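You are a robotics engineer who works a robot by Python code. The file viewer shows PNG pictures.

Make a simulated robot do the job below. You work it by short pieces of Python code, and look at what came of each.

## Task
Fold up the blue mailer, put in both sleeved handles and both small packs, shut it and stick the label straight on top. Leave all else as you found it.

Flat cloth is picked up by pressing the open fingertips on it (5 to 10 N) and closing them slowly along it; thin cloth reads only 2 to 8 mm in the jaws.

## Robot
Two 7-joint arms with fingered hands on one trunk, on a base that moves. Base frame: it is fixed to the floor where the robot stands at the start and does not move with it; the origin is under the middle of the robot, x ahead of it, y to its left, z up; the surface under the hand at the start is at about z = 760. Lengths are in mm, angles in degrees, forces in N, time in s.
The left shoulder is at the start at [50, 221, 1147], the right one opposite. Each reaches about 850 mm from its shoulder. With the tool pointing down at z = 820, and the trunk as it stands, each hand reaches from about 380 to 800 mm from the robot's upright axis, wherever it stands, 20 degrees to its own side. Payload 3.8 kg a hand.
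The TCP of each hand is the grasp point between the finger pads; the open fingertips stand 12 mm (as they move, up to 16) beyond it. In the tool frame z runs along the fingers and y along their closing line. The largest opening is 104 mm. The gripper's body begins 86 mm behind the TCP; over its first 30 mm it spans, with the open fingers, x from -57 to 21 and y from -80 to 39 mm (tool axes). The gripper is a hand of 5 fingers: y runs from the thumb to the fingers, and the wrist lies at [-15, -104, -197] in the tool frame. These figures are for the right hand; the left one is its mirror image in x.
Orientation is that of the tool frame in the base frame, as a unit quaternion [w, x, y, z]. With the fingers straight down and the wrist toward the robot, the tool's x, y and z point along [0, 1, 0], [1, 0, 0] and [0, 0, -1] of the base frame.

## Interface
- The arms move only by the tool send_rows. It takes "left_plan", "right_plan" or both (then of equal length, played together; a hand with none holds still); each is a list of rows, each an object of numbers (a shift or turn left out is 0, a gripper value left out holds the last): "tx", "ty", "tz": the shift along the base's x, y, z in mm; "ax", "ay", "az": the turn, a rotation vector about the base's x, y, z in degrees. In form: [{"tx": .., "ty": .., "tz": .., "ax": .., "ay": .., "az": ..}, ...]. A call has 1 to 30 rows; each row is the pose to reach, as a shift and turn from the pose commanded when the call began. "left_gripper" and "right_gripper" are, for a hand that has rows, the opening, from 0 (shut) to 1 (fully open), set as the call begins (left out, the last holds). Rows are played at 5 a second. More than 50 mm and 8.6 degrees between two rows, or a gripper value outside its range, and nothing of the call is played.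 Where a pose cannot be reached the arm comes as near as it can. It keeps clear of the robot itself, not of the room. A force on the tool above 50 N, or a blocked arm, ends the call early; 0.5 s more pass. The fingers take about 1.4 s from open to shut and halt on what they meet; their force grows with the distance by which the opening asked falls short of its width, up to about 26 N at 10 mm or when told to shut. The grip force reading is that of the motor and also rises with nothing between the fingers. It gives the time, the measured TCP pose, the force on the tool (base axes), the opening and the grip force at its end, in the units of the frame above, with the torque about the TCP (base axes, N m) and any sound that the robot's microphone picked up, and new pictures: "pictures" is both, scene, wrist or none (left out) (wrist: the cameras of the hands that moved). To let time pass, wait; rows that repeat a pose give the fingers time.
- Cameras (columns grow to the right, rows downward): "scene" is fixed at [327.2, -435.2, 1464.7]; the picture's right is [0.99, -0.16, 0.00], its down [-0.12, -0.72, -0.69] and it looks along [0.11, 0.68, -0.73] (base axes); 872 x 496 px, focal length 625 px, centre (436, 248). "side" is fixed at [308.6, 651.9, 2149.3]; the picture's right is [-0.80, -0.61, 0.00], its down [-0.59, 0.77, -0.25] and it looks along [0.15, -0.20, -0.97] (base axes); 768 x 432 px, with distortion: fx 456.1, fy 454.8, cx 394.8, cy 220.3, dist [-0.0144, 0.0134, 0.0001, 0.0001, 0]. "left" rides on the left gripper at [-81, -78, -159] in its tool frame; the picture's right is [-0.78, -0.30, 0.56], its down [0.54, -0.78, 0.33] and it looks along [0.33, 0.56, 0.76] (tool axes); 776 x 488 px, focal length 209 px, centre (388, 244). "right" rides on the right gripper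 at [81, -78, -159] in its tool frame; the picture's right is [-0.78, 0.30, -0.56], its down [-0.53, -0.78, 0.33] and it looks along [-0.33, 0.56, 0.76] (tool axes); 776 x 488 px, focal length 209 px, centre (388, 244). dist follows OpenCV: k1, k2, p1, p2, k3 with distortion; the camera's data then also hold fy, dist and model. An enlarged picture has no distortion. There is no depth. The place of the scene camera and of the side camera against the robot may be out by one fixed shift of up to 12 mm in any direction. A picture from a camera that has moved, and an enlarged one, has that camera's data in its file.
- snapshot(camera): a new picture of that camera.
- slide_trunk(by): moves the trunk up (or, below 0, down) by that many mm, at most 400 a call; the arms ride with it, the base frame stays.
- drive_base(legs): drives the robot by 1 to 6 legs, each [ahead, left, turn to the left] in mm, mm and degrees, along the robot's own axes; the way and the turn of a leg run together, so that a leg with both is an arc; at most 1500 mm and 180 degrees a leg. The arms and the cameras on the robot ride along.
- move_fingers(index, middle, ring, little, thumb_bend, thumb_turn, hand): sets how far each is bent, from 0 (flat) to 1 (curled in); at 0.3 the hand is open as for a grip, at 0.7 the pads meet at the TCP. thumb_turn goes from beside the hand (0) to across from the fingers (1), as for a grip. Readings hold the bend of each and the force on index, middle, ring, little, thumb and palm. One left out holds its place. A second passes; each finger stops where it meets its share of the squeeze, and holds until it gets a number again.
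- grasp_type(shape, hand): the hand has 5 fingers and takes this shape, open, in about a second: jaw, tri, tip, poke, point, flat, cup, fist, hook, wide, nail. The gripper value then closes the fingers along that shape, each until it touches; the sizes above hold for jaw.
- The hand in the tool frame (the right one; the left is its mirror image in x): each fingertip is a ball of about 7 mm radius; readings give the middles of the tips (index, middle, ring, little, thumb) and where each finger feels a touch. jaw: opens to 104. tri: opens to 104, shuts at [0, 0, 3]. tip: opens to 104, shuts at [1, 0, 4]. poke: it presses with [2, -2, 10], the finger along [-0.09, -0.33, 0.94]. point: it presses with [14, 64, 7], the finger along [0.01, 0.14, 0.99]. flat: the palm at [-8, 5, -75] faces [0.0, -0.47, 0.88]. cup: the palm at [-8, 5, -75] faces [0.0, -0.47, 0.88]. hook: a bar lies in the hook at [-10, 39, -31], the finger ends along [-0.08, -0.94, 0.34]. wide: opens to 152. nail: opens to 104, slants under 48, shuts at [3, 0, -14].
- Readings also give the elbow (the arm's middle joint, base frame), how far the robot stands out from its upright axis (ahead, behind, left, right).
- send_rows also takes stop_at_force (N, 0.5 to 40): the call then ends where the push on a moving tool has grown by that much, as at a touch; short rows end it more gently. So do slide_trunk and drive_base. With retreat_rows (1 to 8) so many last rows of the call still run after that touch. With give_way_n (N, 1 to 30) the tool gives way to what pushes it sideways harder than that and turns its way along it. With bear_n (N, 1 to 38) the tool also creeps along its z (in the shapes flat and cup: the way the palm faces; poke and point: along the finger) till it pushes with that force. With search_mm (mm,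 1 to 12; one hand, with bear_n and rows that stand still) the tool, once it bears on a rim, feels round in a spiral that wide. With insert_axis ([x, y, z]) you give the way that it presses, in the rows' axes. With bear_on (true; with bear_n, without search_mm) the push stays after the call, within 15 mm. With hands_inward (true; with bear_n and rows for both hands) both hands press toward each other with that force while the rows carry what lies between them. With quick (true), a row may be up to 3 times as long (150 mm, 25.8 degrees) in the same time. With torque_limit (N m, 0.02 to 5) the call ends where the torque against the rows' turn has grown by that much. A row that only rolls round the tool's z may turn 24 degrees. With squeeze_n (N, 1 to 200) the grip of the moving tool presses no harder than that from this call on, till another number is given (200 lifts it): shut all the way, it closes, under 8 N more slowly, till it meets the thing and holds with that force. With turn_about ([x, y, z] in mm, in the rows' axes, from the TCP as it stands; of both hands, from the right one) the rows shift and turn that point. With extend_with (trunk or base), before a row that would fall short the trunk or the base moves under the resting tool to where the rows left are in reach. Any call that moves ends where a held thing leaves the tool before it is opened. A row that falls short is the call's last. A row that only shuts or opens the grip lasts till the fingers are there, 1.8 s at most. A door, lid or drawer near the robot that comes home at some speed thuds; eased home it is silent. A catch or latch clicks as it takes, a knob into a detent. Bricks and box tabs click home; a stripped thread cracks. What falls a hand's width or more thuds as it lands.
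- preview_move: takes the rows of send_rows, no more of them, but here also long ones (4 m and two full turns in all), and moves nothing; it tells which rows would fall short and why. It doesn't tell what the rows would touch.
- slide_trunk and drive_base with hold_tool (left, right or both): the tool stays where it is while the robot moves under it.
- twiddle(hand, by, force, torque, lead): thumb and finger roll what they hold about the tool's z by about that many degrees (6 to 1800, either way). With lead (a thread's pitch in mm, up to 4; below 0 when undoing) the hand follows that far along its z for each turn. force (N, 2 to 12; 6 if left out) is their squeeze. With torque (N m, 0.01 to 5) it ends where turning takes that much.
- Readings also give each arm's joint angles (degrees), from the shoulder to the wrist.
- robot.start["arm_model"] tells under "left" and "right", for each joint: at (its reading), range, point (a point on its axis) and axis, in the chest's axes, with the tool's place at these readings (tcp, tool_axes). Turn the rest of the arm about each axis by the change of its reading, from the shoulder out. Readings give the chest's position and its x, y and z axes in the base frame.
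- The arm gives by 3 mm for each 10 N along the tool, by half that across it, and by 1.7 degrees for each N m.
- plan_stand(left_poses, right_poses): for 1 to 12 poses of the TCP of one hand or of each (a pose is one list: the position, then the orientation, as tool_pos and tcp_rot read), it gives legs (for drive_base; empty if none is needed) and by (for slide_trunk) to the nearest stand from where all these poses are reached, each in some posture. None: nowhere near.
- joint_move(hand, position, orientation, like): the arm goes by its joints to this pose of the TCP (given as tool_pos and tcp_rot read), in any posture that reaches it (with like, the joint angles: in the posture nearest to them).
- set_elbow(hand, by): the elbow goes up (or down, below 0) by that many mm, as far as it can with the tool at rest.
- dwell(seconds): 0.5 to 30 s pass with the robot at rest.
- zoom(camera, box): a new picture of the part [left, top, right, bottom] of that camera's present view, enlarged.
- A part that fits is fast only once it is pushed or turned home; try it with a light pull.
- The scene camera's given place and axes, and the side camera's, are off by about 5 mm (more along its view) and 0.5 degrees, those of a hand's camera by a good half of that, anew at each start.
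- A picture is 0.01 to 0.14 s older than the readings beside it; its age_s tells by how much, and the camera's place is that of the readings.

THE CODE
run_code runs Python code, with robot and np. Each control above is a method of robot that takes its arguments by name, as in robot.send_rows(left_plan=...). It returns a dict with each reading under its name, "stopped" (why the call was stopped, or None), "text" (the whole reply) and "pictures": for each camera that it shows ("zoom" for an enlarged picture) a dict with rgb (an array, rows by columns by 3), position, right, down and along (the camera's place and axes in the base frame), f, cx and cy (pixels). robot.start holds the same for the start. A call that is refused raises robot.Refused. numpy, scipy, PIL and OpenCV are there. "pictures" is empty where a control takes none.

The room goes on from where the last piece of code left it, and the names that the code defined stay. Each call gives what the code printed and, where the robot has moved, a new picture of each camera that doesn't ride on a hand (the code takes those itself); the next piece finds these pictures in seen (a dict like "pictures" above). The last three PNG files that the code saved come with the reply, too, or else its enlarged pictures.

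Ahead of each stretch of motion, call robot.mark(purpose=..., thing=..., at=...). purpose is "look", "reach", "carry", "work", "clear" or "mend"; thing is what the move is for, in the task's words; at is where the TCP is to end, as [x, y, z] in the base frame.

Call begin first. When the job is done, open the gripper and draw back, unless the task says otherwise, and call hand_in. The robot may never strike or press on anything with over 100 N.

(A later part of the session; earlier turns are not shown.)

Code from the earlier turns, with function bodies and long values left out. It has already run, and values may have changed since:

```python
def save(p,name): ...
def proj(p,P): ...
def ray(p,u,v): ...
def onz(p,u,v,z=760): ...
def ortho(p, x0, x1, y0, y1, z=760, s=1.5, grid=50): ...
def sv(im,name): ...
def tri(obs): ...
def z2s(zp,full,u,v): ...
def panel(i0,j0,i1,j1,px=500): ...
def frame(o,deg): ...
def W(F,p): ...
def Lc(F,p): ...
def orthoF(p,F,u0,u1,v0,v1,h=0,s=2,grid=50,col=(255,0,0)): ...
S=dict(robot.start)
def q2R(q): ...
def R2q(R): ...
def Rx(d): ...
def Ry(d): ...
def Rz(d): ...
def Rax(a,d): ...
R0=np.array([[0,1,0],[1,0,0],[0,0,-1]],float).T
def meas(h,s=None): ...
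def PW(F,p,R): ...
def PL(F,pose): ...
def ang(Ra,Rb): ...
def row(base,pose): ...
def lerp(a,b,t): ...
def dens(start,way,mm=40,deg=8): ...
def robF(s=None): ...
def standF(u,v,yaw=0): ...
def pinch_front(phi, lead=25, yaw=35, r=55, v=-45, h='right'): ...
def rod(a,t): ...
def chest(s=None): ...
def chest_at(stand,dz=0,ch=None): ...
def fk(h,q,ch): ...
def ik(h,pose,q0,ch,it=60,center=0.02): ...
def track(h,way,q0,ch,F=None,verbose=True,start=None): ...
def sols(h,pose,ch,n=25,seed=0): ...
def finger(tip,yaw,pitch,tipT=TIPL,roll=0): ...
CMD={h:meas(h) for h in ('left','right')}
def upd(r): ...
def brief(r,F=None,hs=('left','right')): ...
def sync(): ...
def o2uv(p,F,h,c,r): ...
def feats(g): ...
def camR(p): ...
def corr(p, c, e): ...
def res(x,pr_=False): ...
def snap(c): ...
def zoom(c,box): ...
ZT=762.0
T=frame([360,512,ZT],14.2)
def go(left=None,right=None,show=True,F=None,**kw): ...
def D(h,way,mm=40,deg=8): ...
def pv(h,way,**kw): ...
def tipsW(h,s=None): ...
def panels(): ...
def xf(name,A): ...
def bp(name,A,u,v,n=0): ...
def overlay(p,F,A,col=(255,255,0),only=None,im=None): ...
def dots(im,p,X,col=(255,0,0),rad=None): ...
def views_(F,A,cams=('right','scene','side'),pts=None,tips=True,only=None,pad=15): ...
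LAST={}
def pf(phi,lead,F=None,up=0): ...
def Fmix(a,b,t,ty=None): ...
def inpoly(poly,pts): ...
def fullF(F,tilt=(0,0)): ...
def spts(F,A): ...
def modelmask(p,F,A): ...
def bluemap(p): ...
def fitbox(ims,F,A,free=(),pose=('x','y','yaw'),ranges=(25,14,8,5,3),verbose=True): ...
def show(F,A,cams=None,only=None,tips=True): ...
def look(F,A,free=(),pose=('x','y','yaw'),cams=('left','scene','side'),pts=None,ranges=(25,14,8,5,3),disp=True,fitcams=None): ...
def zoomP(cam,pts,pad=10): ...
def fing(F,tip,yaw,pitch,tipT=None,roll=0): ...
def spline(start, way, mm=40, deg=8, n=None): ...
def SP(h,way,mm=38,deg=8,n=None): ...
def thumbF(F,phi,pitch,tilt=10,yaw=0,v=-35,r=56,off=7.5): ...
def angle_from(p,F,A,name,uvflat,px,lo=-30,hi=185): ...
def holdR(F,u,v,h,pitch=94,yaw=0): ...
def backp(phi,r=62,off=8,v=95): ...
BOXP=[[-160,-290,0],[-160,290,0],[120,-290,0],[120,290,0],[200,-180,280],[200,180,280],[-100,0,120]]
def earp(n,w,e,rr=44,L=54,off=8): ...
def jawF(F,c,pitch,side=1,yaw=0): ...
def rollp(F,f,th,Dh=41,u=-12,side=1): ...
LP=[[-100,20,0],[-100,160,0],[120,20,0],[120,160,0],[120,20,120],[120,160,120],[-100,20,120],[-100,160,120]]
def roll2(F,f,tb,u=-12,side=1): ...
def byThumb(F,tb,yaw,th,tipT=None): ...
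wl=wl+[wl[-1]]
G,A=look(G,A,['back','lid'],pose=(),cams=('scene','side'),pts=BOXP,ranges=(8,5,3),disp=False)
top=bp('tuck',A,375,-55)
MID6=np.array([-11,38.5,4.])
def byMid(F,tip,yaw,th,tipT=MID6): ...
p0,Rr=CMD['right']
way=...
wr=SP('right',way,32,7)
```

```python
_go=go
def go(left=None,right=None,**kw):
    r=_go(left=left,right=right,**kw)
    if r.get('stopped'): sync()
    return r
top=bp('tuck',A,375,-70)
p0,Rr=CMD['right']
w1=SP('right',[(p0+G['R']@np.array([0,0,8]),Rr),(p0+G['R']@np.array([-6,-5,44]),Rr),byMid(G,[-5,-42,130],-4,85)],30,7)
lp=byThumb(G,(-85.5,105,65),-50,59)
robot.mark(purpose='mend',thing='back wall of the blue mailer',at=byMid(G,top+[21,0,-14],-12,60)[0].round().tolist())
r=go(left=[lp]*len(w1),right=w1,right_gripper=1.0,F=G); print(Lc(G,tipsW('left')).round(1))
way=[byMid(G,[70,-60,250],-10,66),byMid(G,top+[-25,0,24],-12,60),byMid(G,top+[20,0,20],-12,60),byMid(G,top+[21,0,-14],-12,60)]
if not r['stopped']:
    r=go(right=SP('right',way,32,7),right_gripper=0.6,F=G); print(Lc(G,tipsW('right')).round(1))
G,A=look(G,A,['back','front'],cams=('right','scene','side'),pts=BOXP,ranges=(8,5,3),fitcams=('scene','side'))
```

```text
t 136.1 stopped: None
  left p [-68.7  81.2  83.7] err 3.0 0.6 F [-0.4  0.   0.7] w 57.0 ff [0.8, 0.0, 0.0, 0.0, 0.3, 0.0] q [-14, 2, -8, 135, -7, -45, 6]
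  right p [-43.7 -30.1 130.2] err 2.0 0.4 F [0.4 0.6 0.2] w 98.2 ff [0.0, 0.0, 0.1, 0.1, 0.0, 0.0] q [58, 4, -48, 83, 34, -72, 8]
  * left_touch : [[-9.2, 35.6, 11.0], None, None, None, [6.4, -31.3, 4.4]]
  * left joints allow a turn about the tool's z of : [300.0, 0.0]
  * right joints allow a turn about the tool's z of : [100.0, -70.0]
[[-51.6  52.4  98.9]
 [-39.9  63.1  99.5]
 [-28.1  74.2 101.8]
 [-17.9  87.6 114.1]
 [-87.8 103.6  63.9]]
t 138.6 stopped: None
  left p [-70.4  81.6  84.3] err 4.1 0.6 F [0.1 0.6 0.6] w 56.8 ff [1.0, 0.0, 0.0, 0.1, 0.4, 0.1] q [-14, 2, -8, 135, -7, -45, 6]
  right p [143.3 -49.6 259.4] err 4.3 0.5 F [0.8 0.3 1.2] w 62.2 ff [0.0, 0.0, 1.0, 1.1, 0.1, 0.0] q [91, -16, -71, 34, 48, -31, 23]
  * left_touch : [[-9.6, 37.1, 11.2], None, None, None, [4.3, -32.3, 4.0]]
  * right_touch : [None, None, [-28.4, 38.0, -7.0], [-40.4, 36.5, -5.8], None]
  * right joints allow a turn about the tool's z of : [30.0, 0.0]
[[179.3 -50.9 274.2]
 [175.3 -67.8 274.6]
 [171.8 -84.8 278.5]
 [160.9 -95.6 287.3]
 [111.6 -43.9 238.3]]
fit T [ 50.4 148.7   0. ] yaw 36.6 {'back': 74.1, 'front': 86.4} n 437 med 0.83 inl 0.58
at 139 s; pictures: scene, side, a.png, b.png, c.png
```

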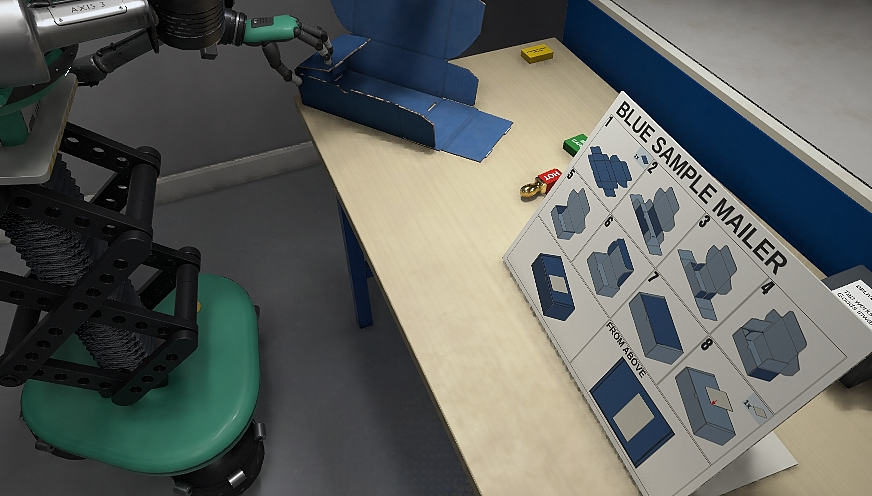

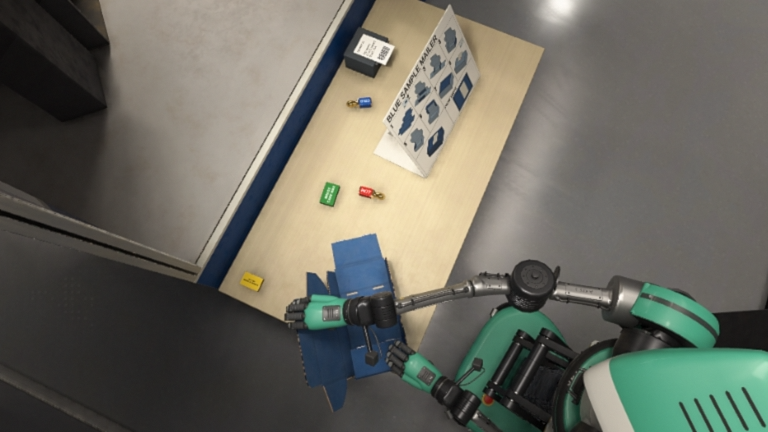

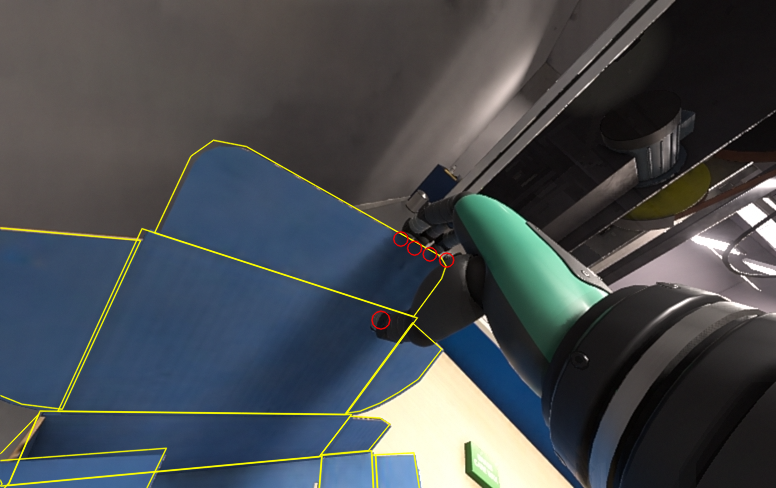

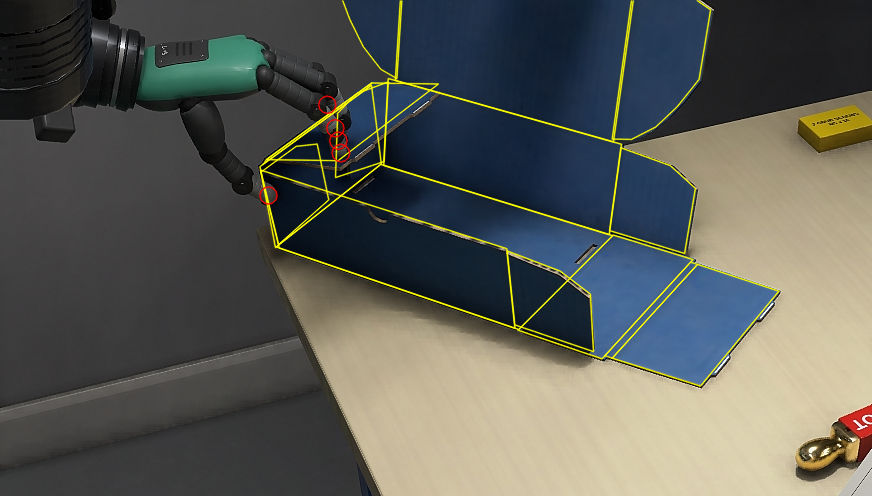

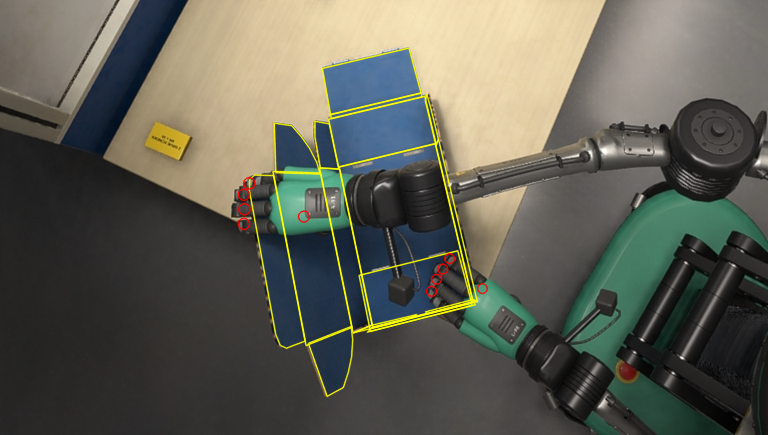

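```python
way=[byMid(G,[150,-68,282],-8,62),byMid(G,[110,-68,287],-4,64),byMid(G,[65,-68,287],-2,66)]
r=go(right=SP('right',way,18,5),F=G); print(Lc(G,tipsW('right')).round(1))
A.update(back=86,lid=12,tuck=2)
BOXQ=[[-100,-290,0],[-100,200,0],[120,-290,0],[120,200,0],[100,-180,300],[100,180,300],[-100,0,120]]
G,A=look(G,A,['back','front','lid'],cams=('left','scene','side'),pts=BOXQ,ranges=(14,8,5,3),fitcams=('scene','side','left'))
```

```text
t 141.2 stopped: None
  left p [-73.8  80.7  84.1] err 4.3 0.5 F [-1.   1.   0.6] w 59.3 ff [1.0, 0.0, 0.0, 0.0, 0.3, 0.1] q [-14, 2, -8, 134, -7, -45, 6]
  right p [ 25.7 -56.4 275. ] err 3.0 0.2 F [-0.3  0.3  0.2] w 62.2 ff [0.2, 0.1, 0.1, 0.0, 0.1, 0.0] q [92, 14, -77, 76, 60, -42, 24]
  * left_touch : [[-7.7, 35.0, 10.5], None, None, None, None]
  * right joints allow a turn about the tool's z of : [100.0, -60.0]
[[ 62.7 -51.5 286.2]
 [ 61.7 -68.9 286.6]
 [ 60.7 -85.4 289.4]
 [ 56.8 -99.7 303. ]
 [ -8.5 -56.2 257.2]]
fit T [ 50.4 145.    0. ] yaw 34.5 {'back': 91.3, 'front': 84.6, 'lid': 4.0} n 702 med 0.67 inl 0.65
at 141 s; pictures: scene, side, a.png, b.png, c.png
```

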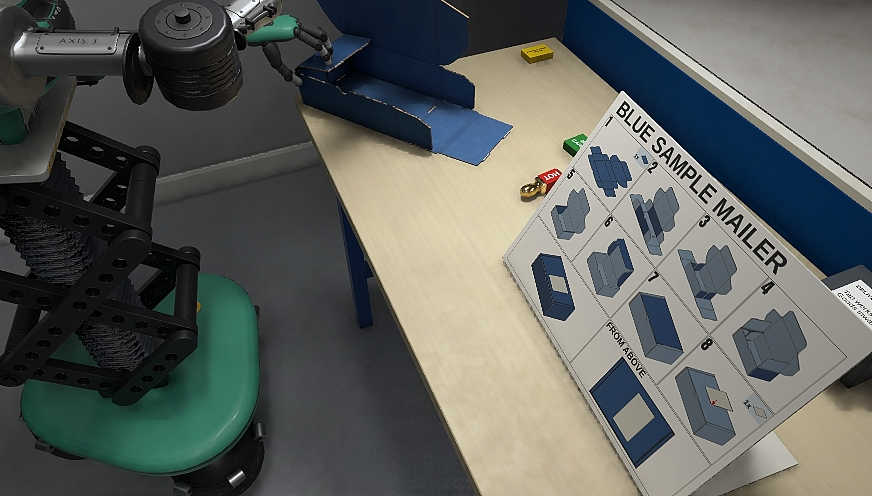

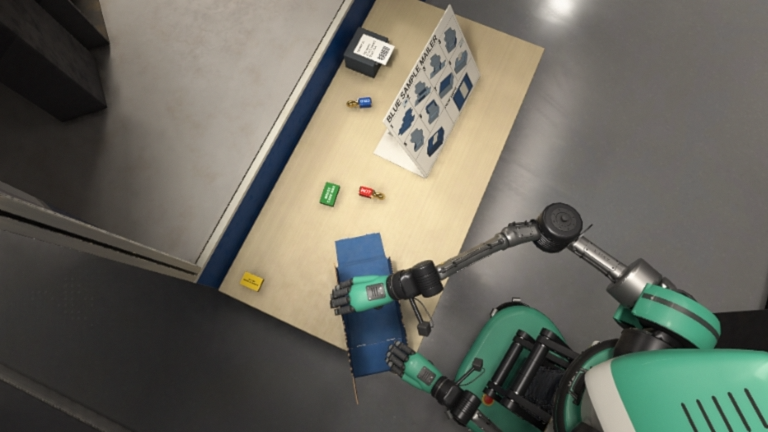

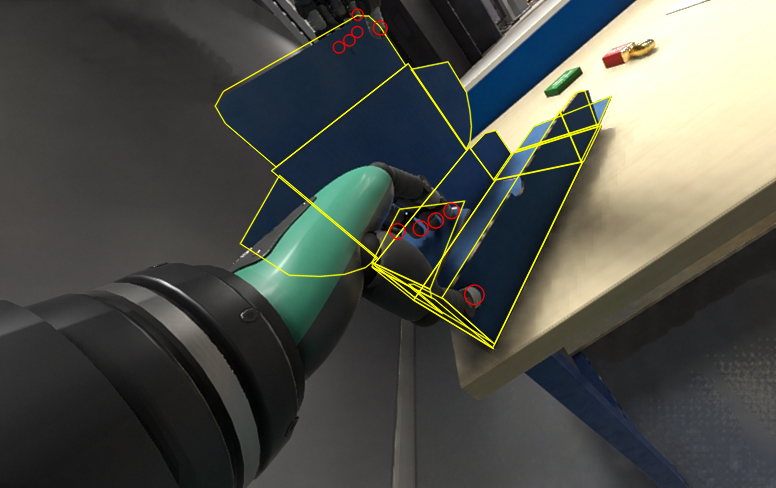

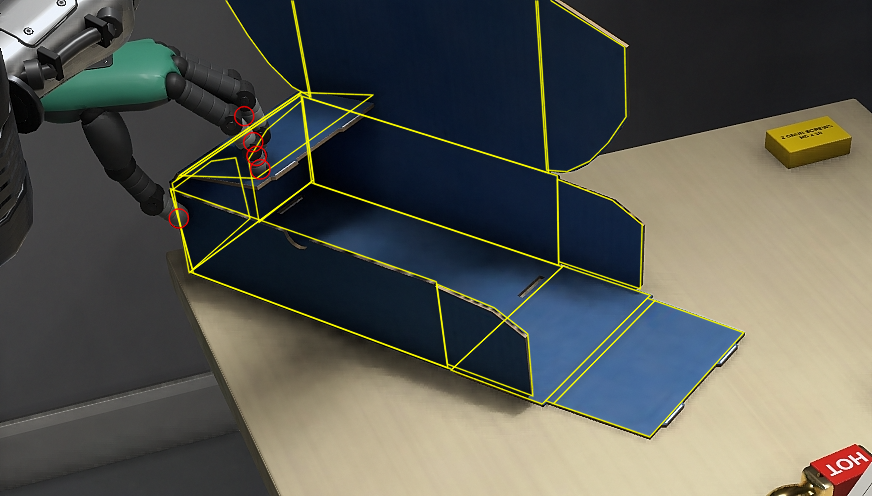

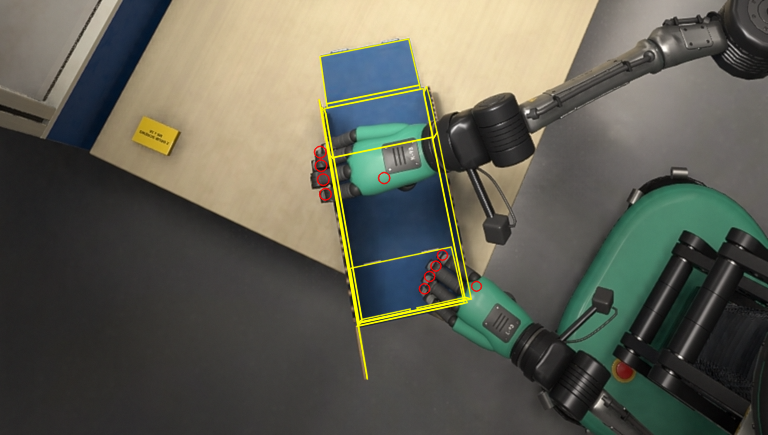

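```python
p0,Rr=CMD['right']; rp=(p0+G['R']@np.array([9,0,0]),Rr)
THL=np.array([0.2,-32.5,2.5])
way=[byThumb(G,(-84.5,104,61),-50,62),byThumb(G,(-84.5,104,55),-50,70),byThumb(G,(-84.5,104,51),-50,77)]
wl=SP('left',way,6,3)
robot.mark(purpose='work',thing='left inner wall of the blue mailer',at=wl[-1][0].round().tolist())
r=go(left=wl+[wl[-1]],right=[rp]*(len(wl)+1),left_gripper=0.47,F=G); print(Lc(G,tipsW('left')).round(1))
A.update(topL=55,inL=55,back=89)
G,A=look(G,A,['back','front','lid'],cams=('left','scene','side'),pts=BOXQ,ranges=(8,5,3),disp=False)
LP=[[-100,20,0],[-100,160,0],[120,20,0],[120,160,0],[120,20,110],[120,160,110],[-100,20,110],[-100,160,110]]
for c in ('scene','right','side'): LAST[c]=zoomP(c,W(G,LP),3)
show(G,None or A,('scene','right','side'),only=['floor'])
```

```text
t 143.1 stopped: None
  left p [-66.3  81.7  60.9] err 2.3 0.4 F [ 0.4 -0.6  2. ] w 57.4 ff [0.0, 0.7, 1.5, 0.0, 0.0, 0.0] q [0, 12, -9, 129, 3, -70, 11]
  right p [ 39.  -52.3 274.7] err 2.7 0.2 F [1.1 0.2 0.7] w 62.2 ff [0.1, 0.0, 0.1, 0.0, 0.1, 0.0] q [92, 12, -76, 73, 61, -42, 22]
  * left_touch : [None, [15.8, 34.0, 12.1], [31.3, 37.2, 8.2], None, None]
  * left joints allow a turn about the tool's z of : [230.0, -30.0]
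  * right joints allow a turn about the tool's z of : [100.0, -60.0]
[[-48.   50.4  65.2]
 [-34.7  62.   64.6]
 [-22.1  71.   68.6]
 [-10.3  82.1  81.3]
 [-88.9 108.6  49.9]]
fit T [ 53.7 147.    0. ] yaw 33.2 {'back': 91.5, 'front': 82.1, 'lid': 1.3} n 614 med 0.73 inl 0.69
at 143 s; pictures: scene, side, a.png, b.png, c.png
```

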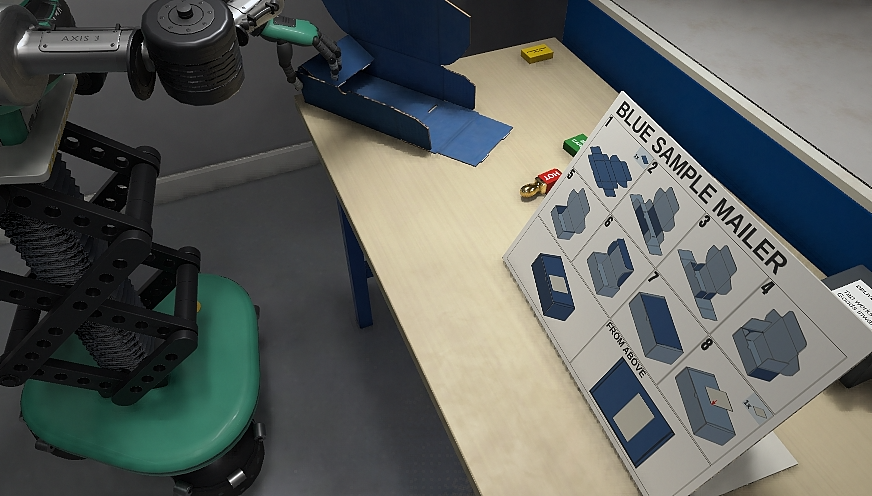

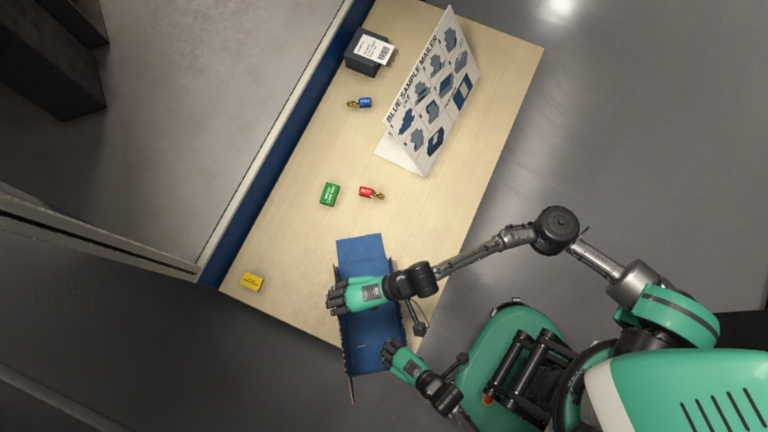

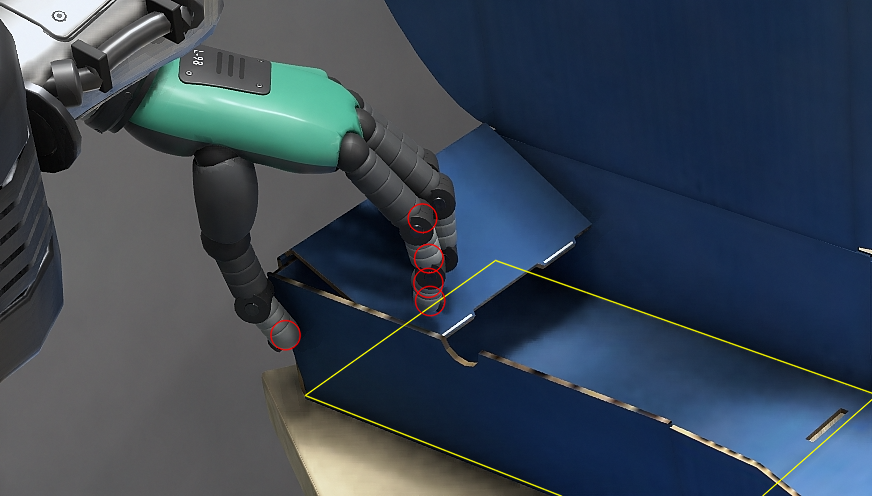

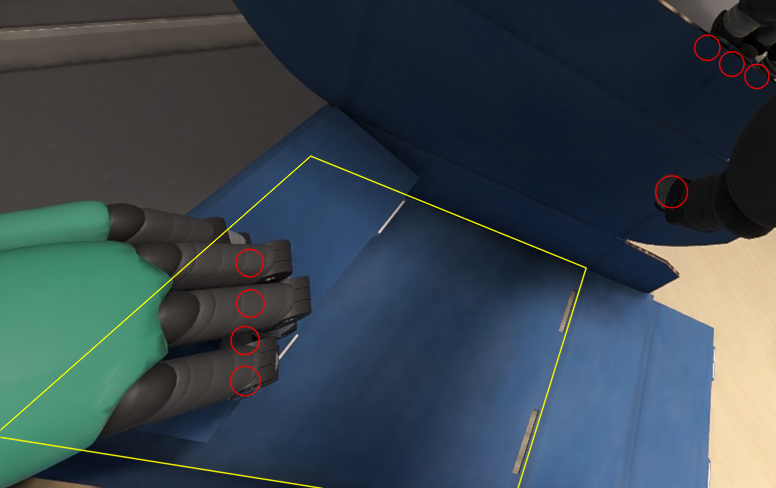

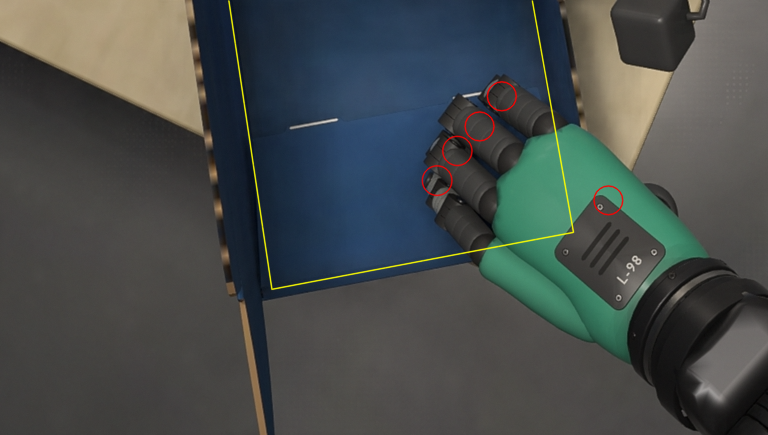

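```python
print(S['left_fingertips'],Lc(G,tipsW('left')).round(1))
THL=np.array(S['left_fingertips'][4])
way=[byThumb(G,tb,y,t) for tb,y,t in (((-96,113,52),-50,77),((-94,127,54),-56,77),((-70,135,52),-70,77),((-42,134,48),-82,77),((-22,132,44),-90,77))]
FT=np.array(S['left_fingertips'])
for p,R in way: print(Lc(G,p+FT@R.T).round().tolist())
wl=SP('left',way,14,6); pv('left',wl)
r=go(left=wl+[wl[-1]],F=G); print(Lc(G,tipsW('left')).round(1))
G,A=look(G,A,['back','front','lid'],cams=('left','scene','side'),pts=BOXQ,ranges=(14,8,5,3),disp=False)
print(Lc(G,tipsW('left')).round(1))
for c in ('scene','left','side'): LAST[c]=zoomP(c,W(G,LP),3)
show(G,A,('scene','left','side'),only=['floor','outL','inL'])
```

```text
[[-6.1, 35.8, 3.6], [11.6, 35.3, 4.1], [27.0, 37.4, 0.4], [43.1, 39.2, -12.2], [-0.1, -36.7, 3.1]] [[-53.1  49.4  65.2]
 [-40.   61.3  64.6]
 [-27.6  70.5  68.6]
 [-16.1  81.9  81.3]
 [-95.3 106.6  49.9]]
[[-55.0, 55.0, 68.0], [-42.0, 67.0, 67.0], [-29.0, 76.0, 71.0], [-18.0, 87.0, 84.0], [-96.0, 113.0, 52.0]]
[[-59.0, 65.0, 70.0], [-45.0, 75.0, 69.0], [-31.0, 83.0, 73.0], [-19.0, 93.0, 86.0], [-94.0, 127.0, 54.0]]
[[-51.0, 66.0, 68.0], [-35.0, 73.0, 67.0], [-20.0, 77.0, 71.0], [-5.0, 84.0, 84.0], [-70.0, 135.0, 52.0]]
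[[-38.0, 63.0, 64.0], [-21.0, 66.0, 63.0], [-5.0, 67.0, 67.0], [11.0, 70.0, 80.0], [-42.0, 134.0, 48.0]]
[[-28.0, 61.0, 60.0], [-10.0, 62.0, 59.0], [5.0, 60.0, 63.0], [21.0, 61.0, 76.0], [-22.0, 132.0, 44.0]]
every row is in reach
t 145.2 stopped: None
  left p [-24.5  99.6  53.1] err 4.3 0.4 F [-0.7  1.2  1.4] w 57.5 ff [0.0, 1.2, 0.0, 0.0, 0.9, 0.1] q [11, 34, -2, 110, 64, -66, -35]
  right p [ 36.3 -51.2 274.8] err 2.8 0.3 F [1.3 0.  0.2] w 62.1 ff [0.4, 0.0, 0.1, 0.1, 0.0, 0.1] q [92, 12, -76, 73, 61, -42, 22]
  * left_touch : [None, [15.2, 34.9, 12.1], None, None, [6.3, -34.1, 0.3]]
  * right_touch : [[8.8, 33.9, -1.6], None, None, None, None]
  * left joints allow a turn about the tool's z of : [170.0, -140.0]
[[-30.8  64.   57.4]
 [-14.1  64.1  56.9]
 [  2.3  64.1  60.6]
 [ 18.4  63.9  73.7]
 [-24.6 133.9  40.9]]
fit T [ 59.6 145.9   0. ] yaw 25.4 {'back': 75.9, 'front': 84.5, 'lid': 23.3} n 156 med 1.48 inl 0.42
[[-44.   62.7  57.4]
 [-27.5  65.1  56.9]
 [-11.3  67.3  60.6]
 [  4.7  69.3  73.7]
 [-47.4 132.8  40.9]]
at 145 s; pictures: scene, side, a.png, b.png, c.png
```

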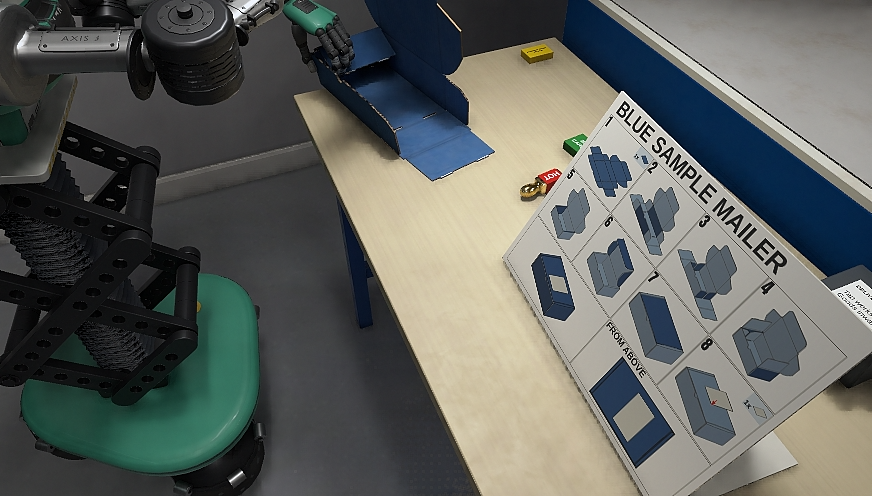

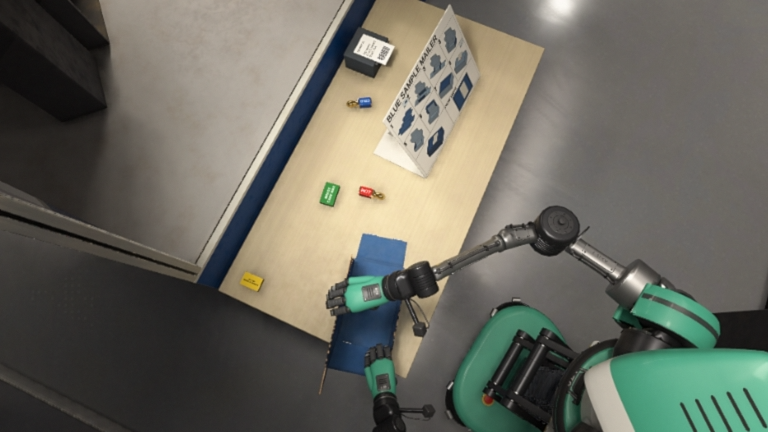

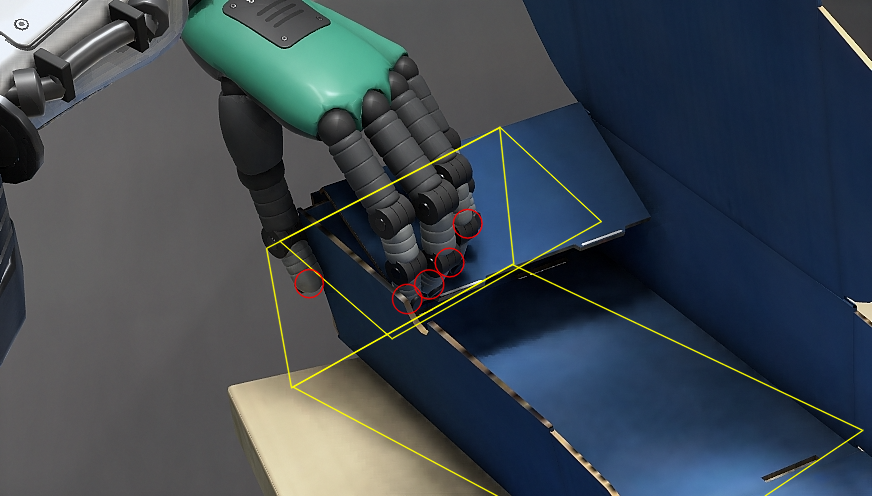

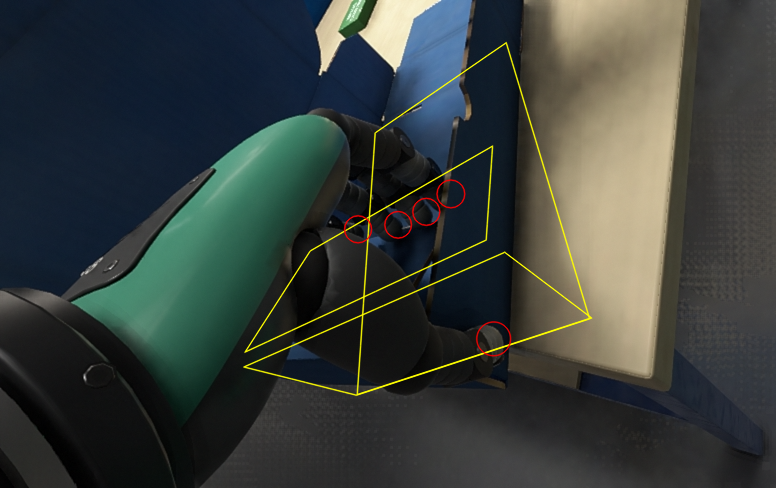

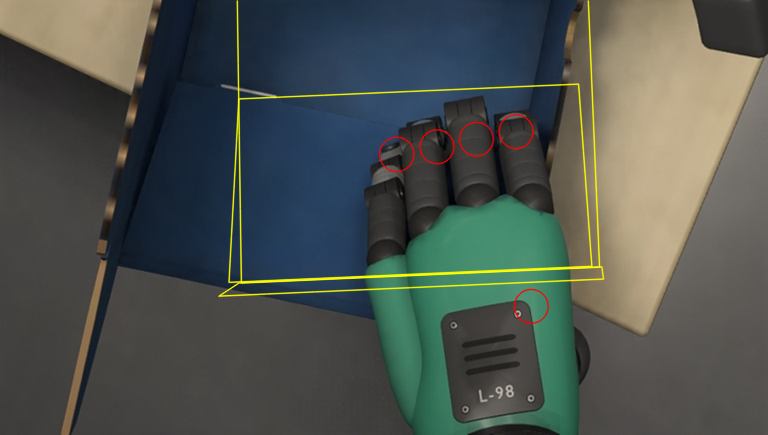

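```python
sdp=snap('side')
c1=Lc(T,onz(sdp,362,234,ZT+2)); c2=Lc(T,onz(sdp,407,240,ZT+2)); print(c1,c2)
yw=np.degrees(np.arctan2(*(c1-c2)[[1,0]])); mid=(c1+c2)/2; cen=mid+279.4*np.array([-np.sin(np.radians(yw)),np.cos(np.radians(yw)),0]); cen[2]=0; print(yw,cen)
G=frame(W(T,cen),T['deg']+yw); A.update(back=91,front=84,lid=5,tuck=2)
G,A=look(G,A,['back','front','lid'],cams=('right','scene','side'),pts=BOXQ,ranges=(20,14,8,5,3),fitcams=('scene','side'))
print(Lc(G,tipsW('left')).round(1)); print(Lc(G,tipsW('right')).round(1))
```

```text
[ 198.85162306 -100.30473017    2.        ] [  63.017403   -137.20854608    2.        ]
15.199401013688487 [ 57.68167526 150.86973625   0.        ]
fit T [ 72.2 159.2   0. ] yaw 11.8 {'back': 88.7, 'front': 82.9, 'lid': 8.7} n 472 med 0.7 inl 0.65
[[-72.6  40.1  57.4]
 [-57.1  46.3  56.9]
 [-41.8  52.3  60.6]
 [-26.8  58.   73.7]
 [-92.4 107.5  40.9]]
[[ 63.4 -22.7 286. ]
 [ 69.8 -38.9 286.3]
 [ 75.8 -54.4 289.1]
 [ 78.3 -69.  302.7]
 [  0.8 -56.7 257.1]]
at 145 s; pictures: a.png, b.png, c.png
```

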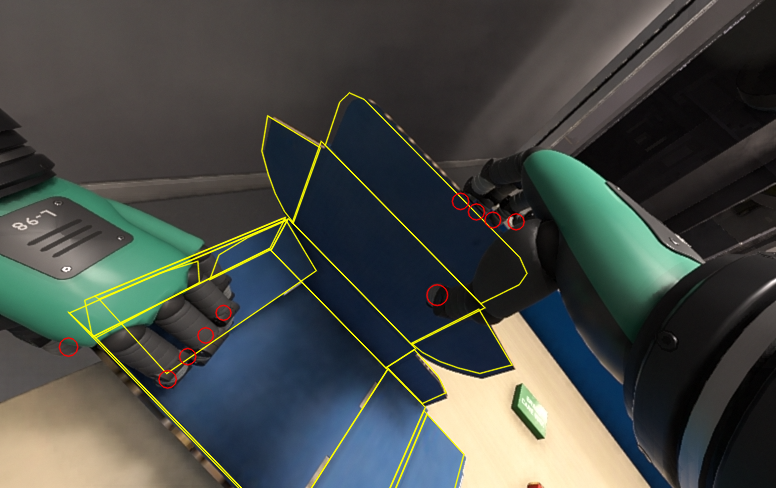

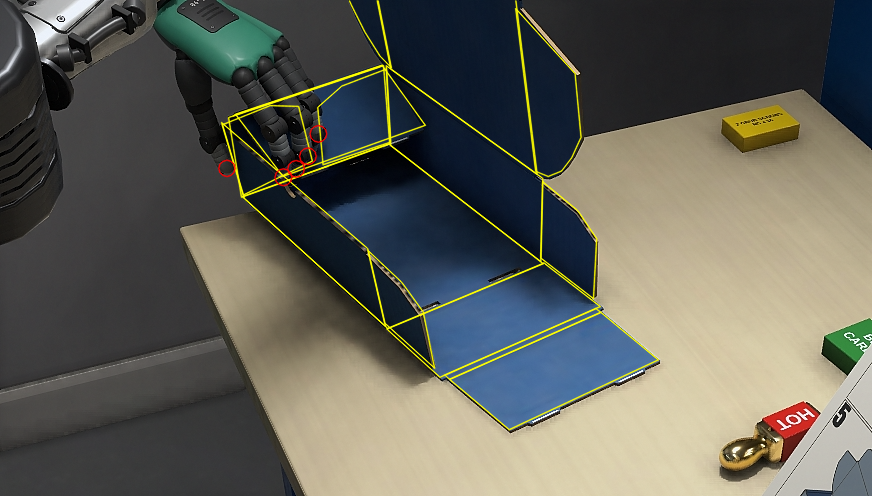

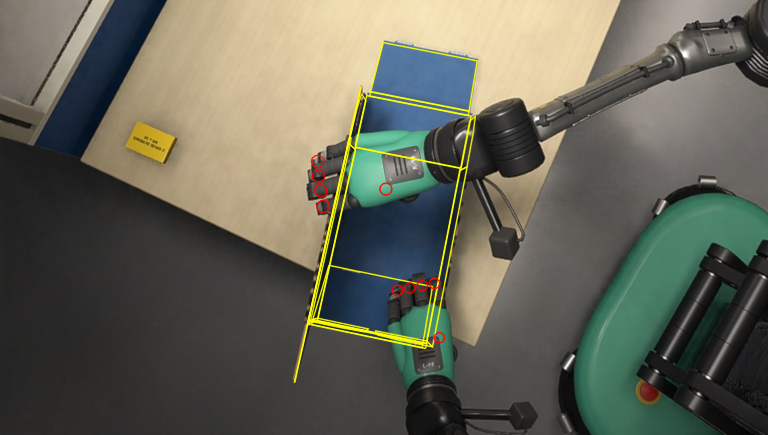

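```python
p0,Rr=CMD['left']; lp=(p0+G['R']@np.array([-3,6,1.5]),Rr)
way=[byMid(G,[88,-48,300],16,66),byMid(G,[70,-52,322],12,68),byMid(G,[25,-58,270],6,78),holdR(G,5,-62,130,90),holdR(G,0,-62,50),holdR(G,2,-62,16)]
wr=SP('right',way,36,7); pv('right',wr)
robot.mark(purpose='reach',thing='floor of the blue mailer',at=wr[-1][0].round().tolist())
r=go(left=[lp]*(len(wr)+1),right=wr+[wr[-1]],right_gripper=1.0,F=G); print(Lc(G,tipsW('left')).round(1)); print(Lc(G,tipsW('right')).round(1))
A.update(back=85,lid=3)
G,A=look(G,A,['back','front','lid'],cams=('right','scene','side'),pts=BOXQ,ranges=(14,8,5,3),fitcams=('scene','side'))
print(Lc(G,tipsW('left')).round(1))
```

```text
every row is in reach
t 147.9 stopped: None
  left p [-80.2  81.2  54.7] err 2.5 0.5 F [-0.1 -0.6  1.2] w 57.8 ff [0.0, 1.3, 0.0, 0.0, 0.1, 0.1] q [10, 35, -1, 110, 64, -66, -36]
  right p [-59.3 -56.8  26. ] err 6.5 0.4 F [-0.5  0.7  2. ] w 97.0 ff [0.0, 0.1, 0.0, 0.1, 1.8, 0.0] q [78, 8, -90, 72, 47, -59, 52]
  * left_touch : [None, [15.0, 34.8, 12.8], None, None, None]
  * right_touch : [None, None, None, None, [2.4, -38.3, -45.8]]
  * left joints allow a turn about the tool's z of : [170.0, -140.0]
  * right joints allow a turn about the tool's z of : [70.0, -70.0]
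[[-72.9  45.7  59. ]
 [-56.9  51.6  59.2]
 [-42.2  57.9  62.2]
 [-27.2  63.6  75.3]
 [-92.8 114.2  45. ]]
[[-1.000e-01 -5.110e+01  1.840e+01]
 [-8.000e-01 -6.750e+01  1.730e+01]
 [ 6.000e-01 -8.410e+01  2.070e+01]
 [-8.000e-01 -9.990e+01  4.080e+01]
 [-1.183e+02 -5.720e+01  2.910e+01]]
fit T [ 70.8 160.9   0. ] yaw 10.3 {'back': 80.7, 'front': 82.2, 'lid': 0.6} n 383 med 0.7 inl 0.67
[[-73.1  41.8  59. ]
 [-57.2  48.1  59.2]
 [-42.7  54.8  62.2]
 [-27.8  60.9  75.3]
 [-94.8 109.7  45. ]]
at 148 s; pictures: scene, side, a.png, b.png, c.png
```

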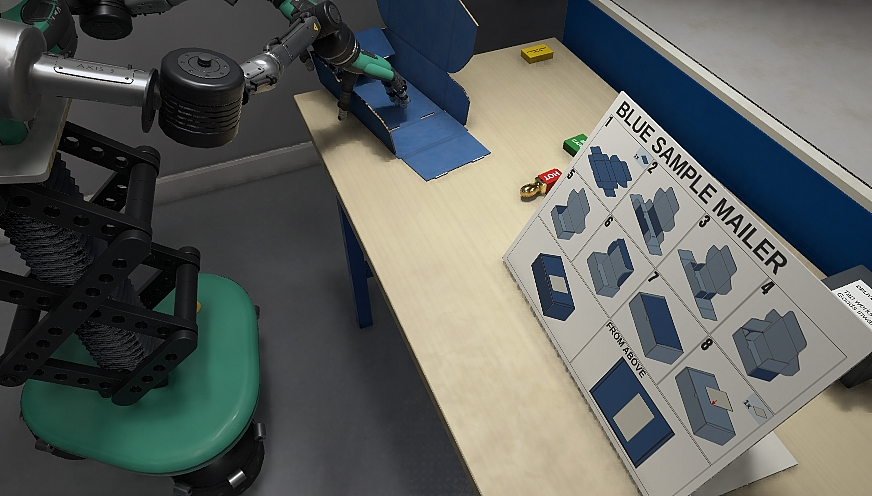

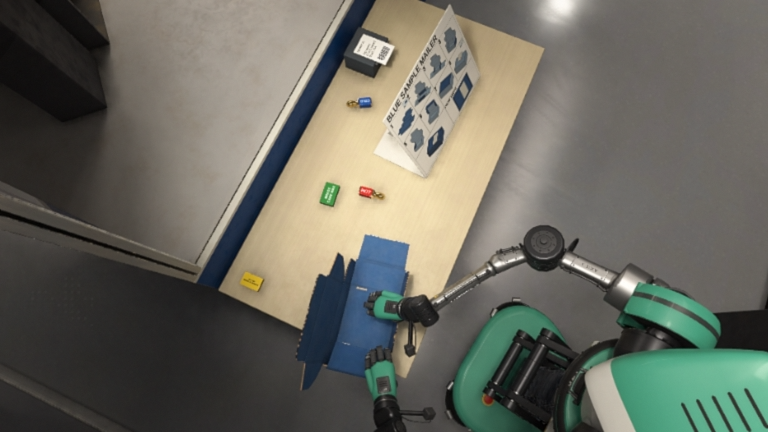

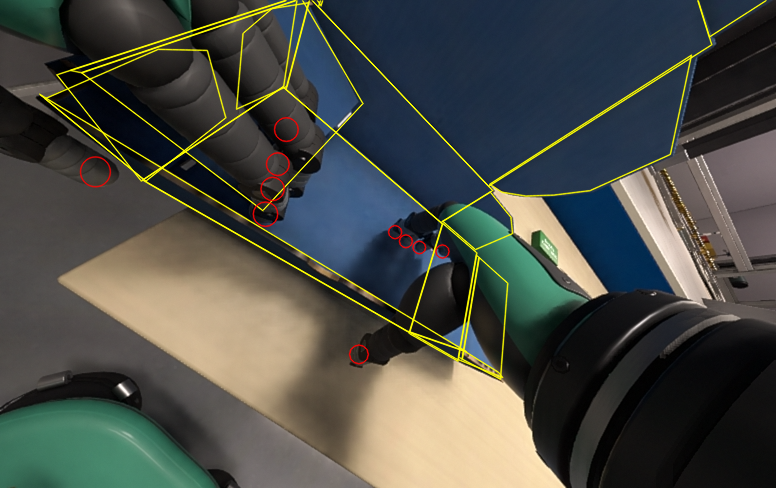

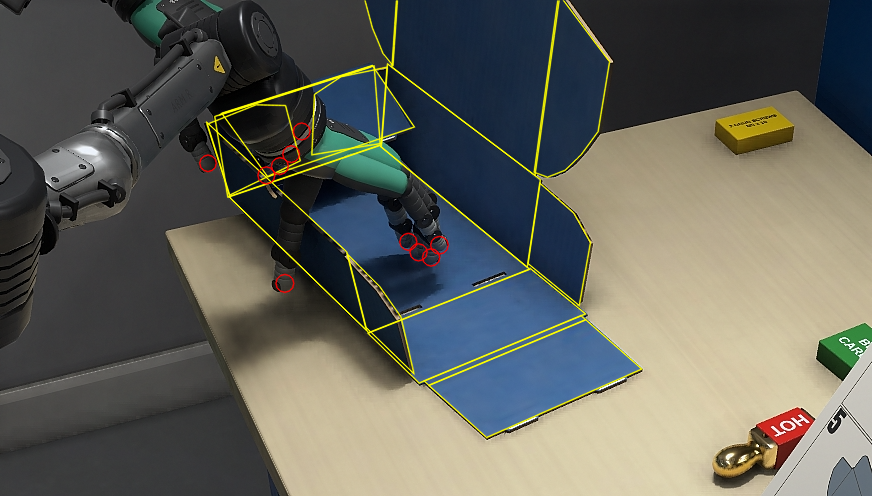

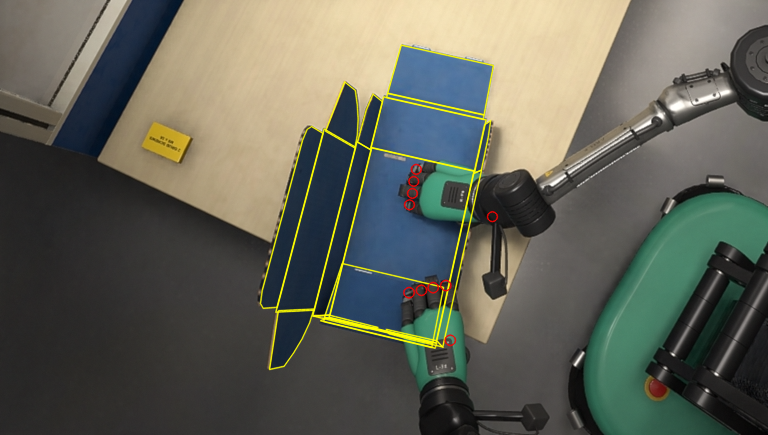

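```python
wr=[holdR(G,3,-66,9),holdR(G,5,-66,3),holdR(G,8,-66,-1),holdR(G,11,-66,-2)]
r=go(right=wr+[wr[-1]],F=G); print(Lc(G,tipsW('right')).round(1))
G,A=look(G,A,['back','front','lid'],cams=('right','scene','side'),pts=BOXQ,ranges=(8,5,3),fitcams=('scene','side'),disp=False)
print(Lc(G,tipsW('left')).round(1), np.degrees(np.arctan2(*(G['R'].T@CMD['left'][1][:,1])[[1,0]])))
for c in ('right','left','side'): LAST[c]=zoomP(c,W(G,LP),3)
A.update(topL=57,inL=57)
show(G,A,('right','left','side'),only=['floor','outL','inL','front'])
```

```text
t 151.5 stopped: None
  left p [-81.7  77.2  56.2] err 1.8 0.5 F [3.8 0.  1.3] w 58.3 ff [4.4, 0.9, 0.0, 0.0, 0.0, 0.0] q [10, 35, -1, 110, 64, -66, -35]
  right p [-48.9 -58.2  14.6] err 9.1 1.4 F [-9.3 -3.5 17.7] w 92.5 ff [0.1, 11.9, 0.0, 0.0, 7.1, 0.1] q [78, 6, -92, 69, 45, -57, 54]
  * left_touch : [[-10.9, 36.1, 0.7], [15.8, 34.7, 11.9], None, None, None]
  * right_touch : [None, [-9.9, 59.2, 12.4], None, None, [3.9, -32.4, -59.3]]
  * right joints allow a turn about the tool's z of : [60.0, -70.0]
[[  10.6  -52.1    8.7]
 [   6.8  -68.1    8.4]
 [  11.4  -85.1   10.8]
 [   9.5 -100.9   30.8]
 [-105.1  -59.2   15.9]]
fit T [ 74. 165.   0.] yaw 12.4 {'back': 80.7, 'front': 86.1, 'lid': 0.5} n 410 med 0.63 inl 0.7
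[[-73.3  40.5  61. ]
 [-59.3  48.7  60.7]
 [-44.8  53.5  63.7]
 [-29.8  59.1  76.8]
 [-95.3 109.9  46.4]] -69.20761685205481
at 153 s; pictures: scene, side, a.png, b.png, c.png
```

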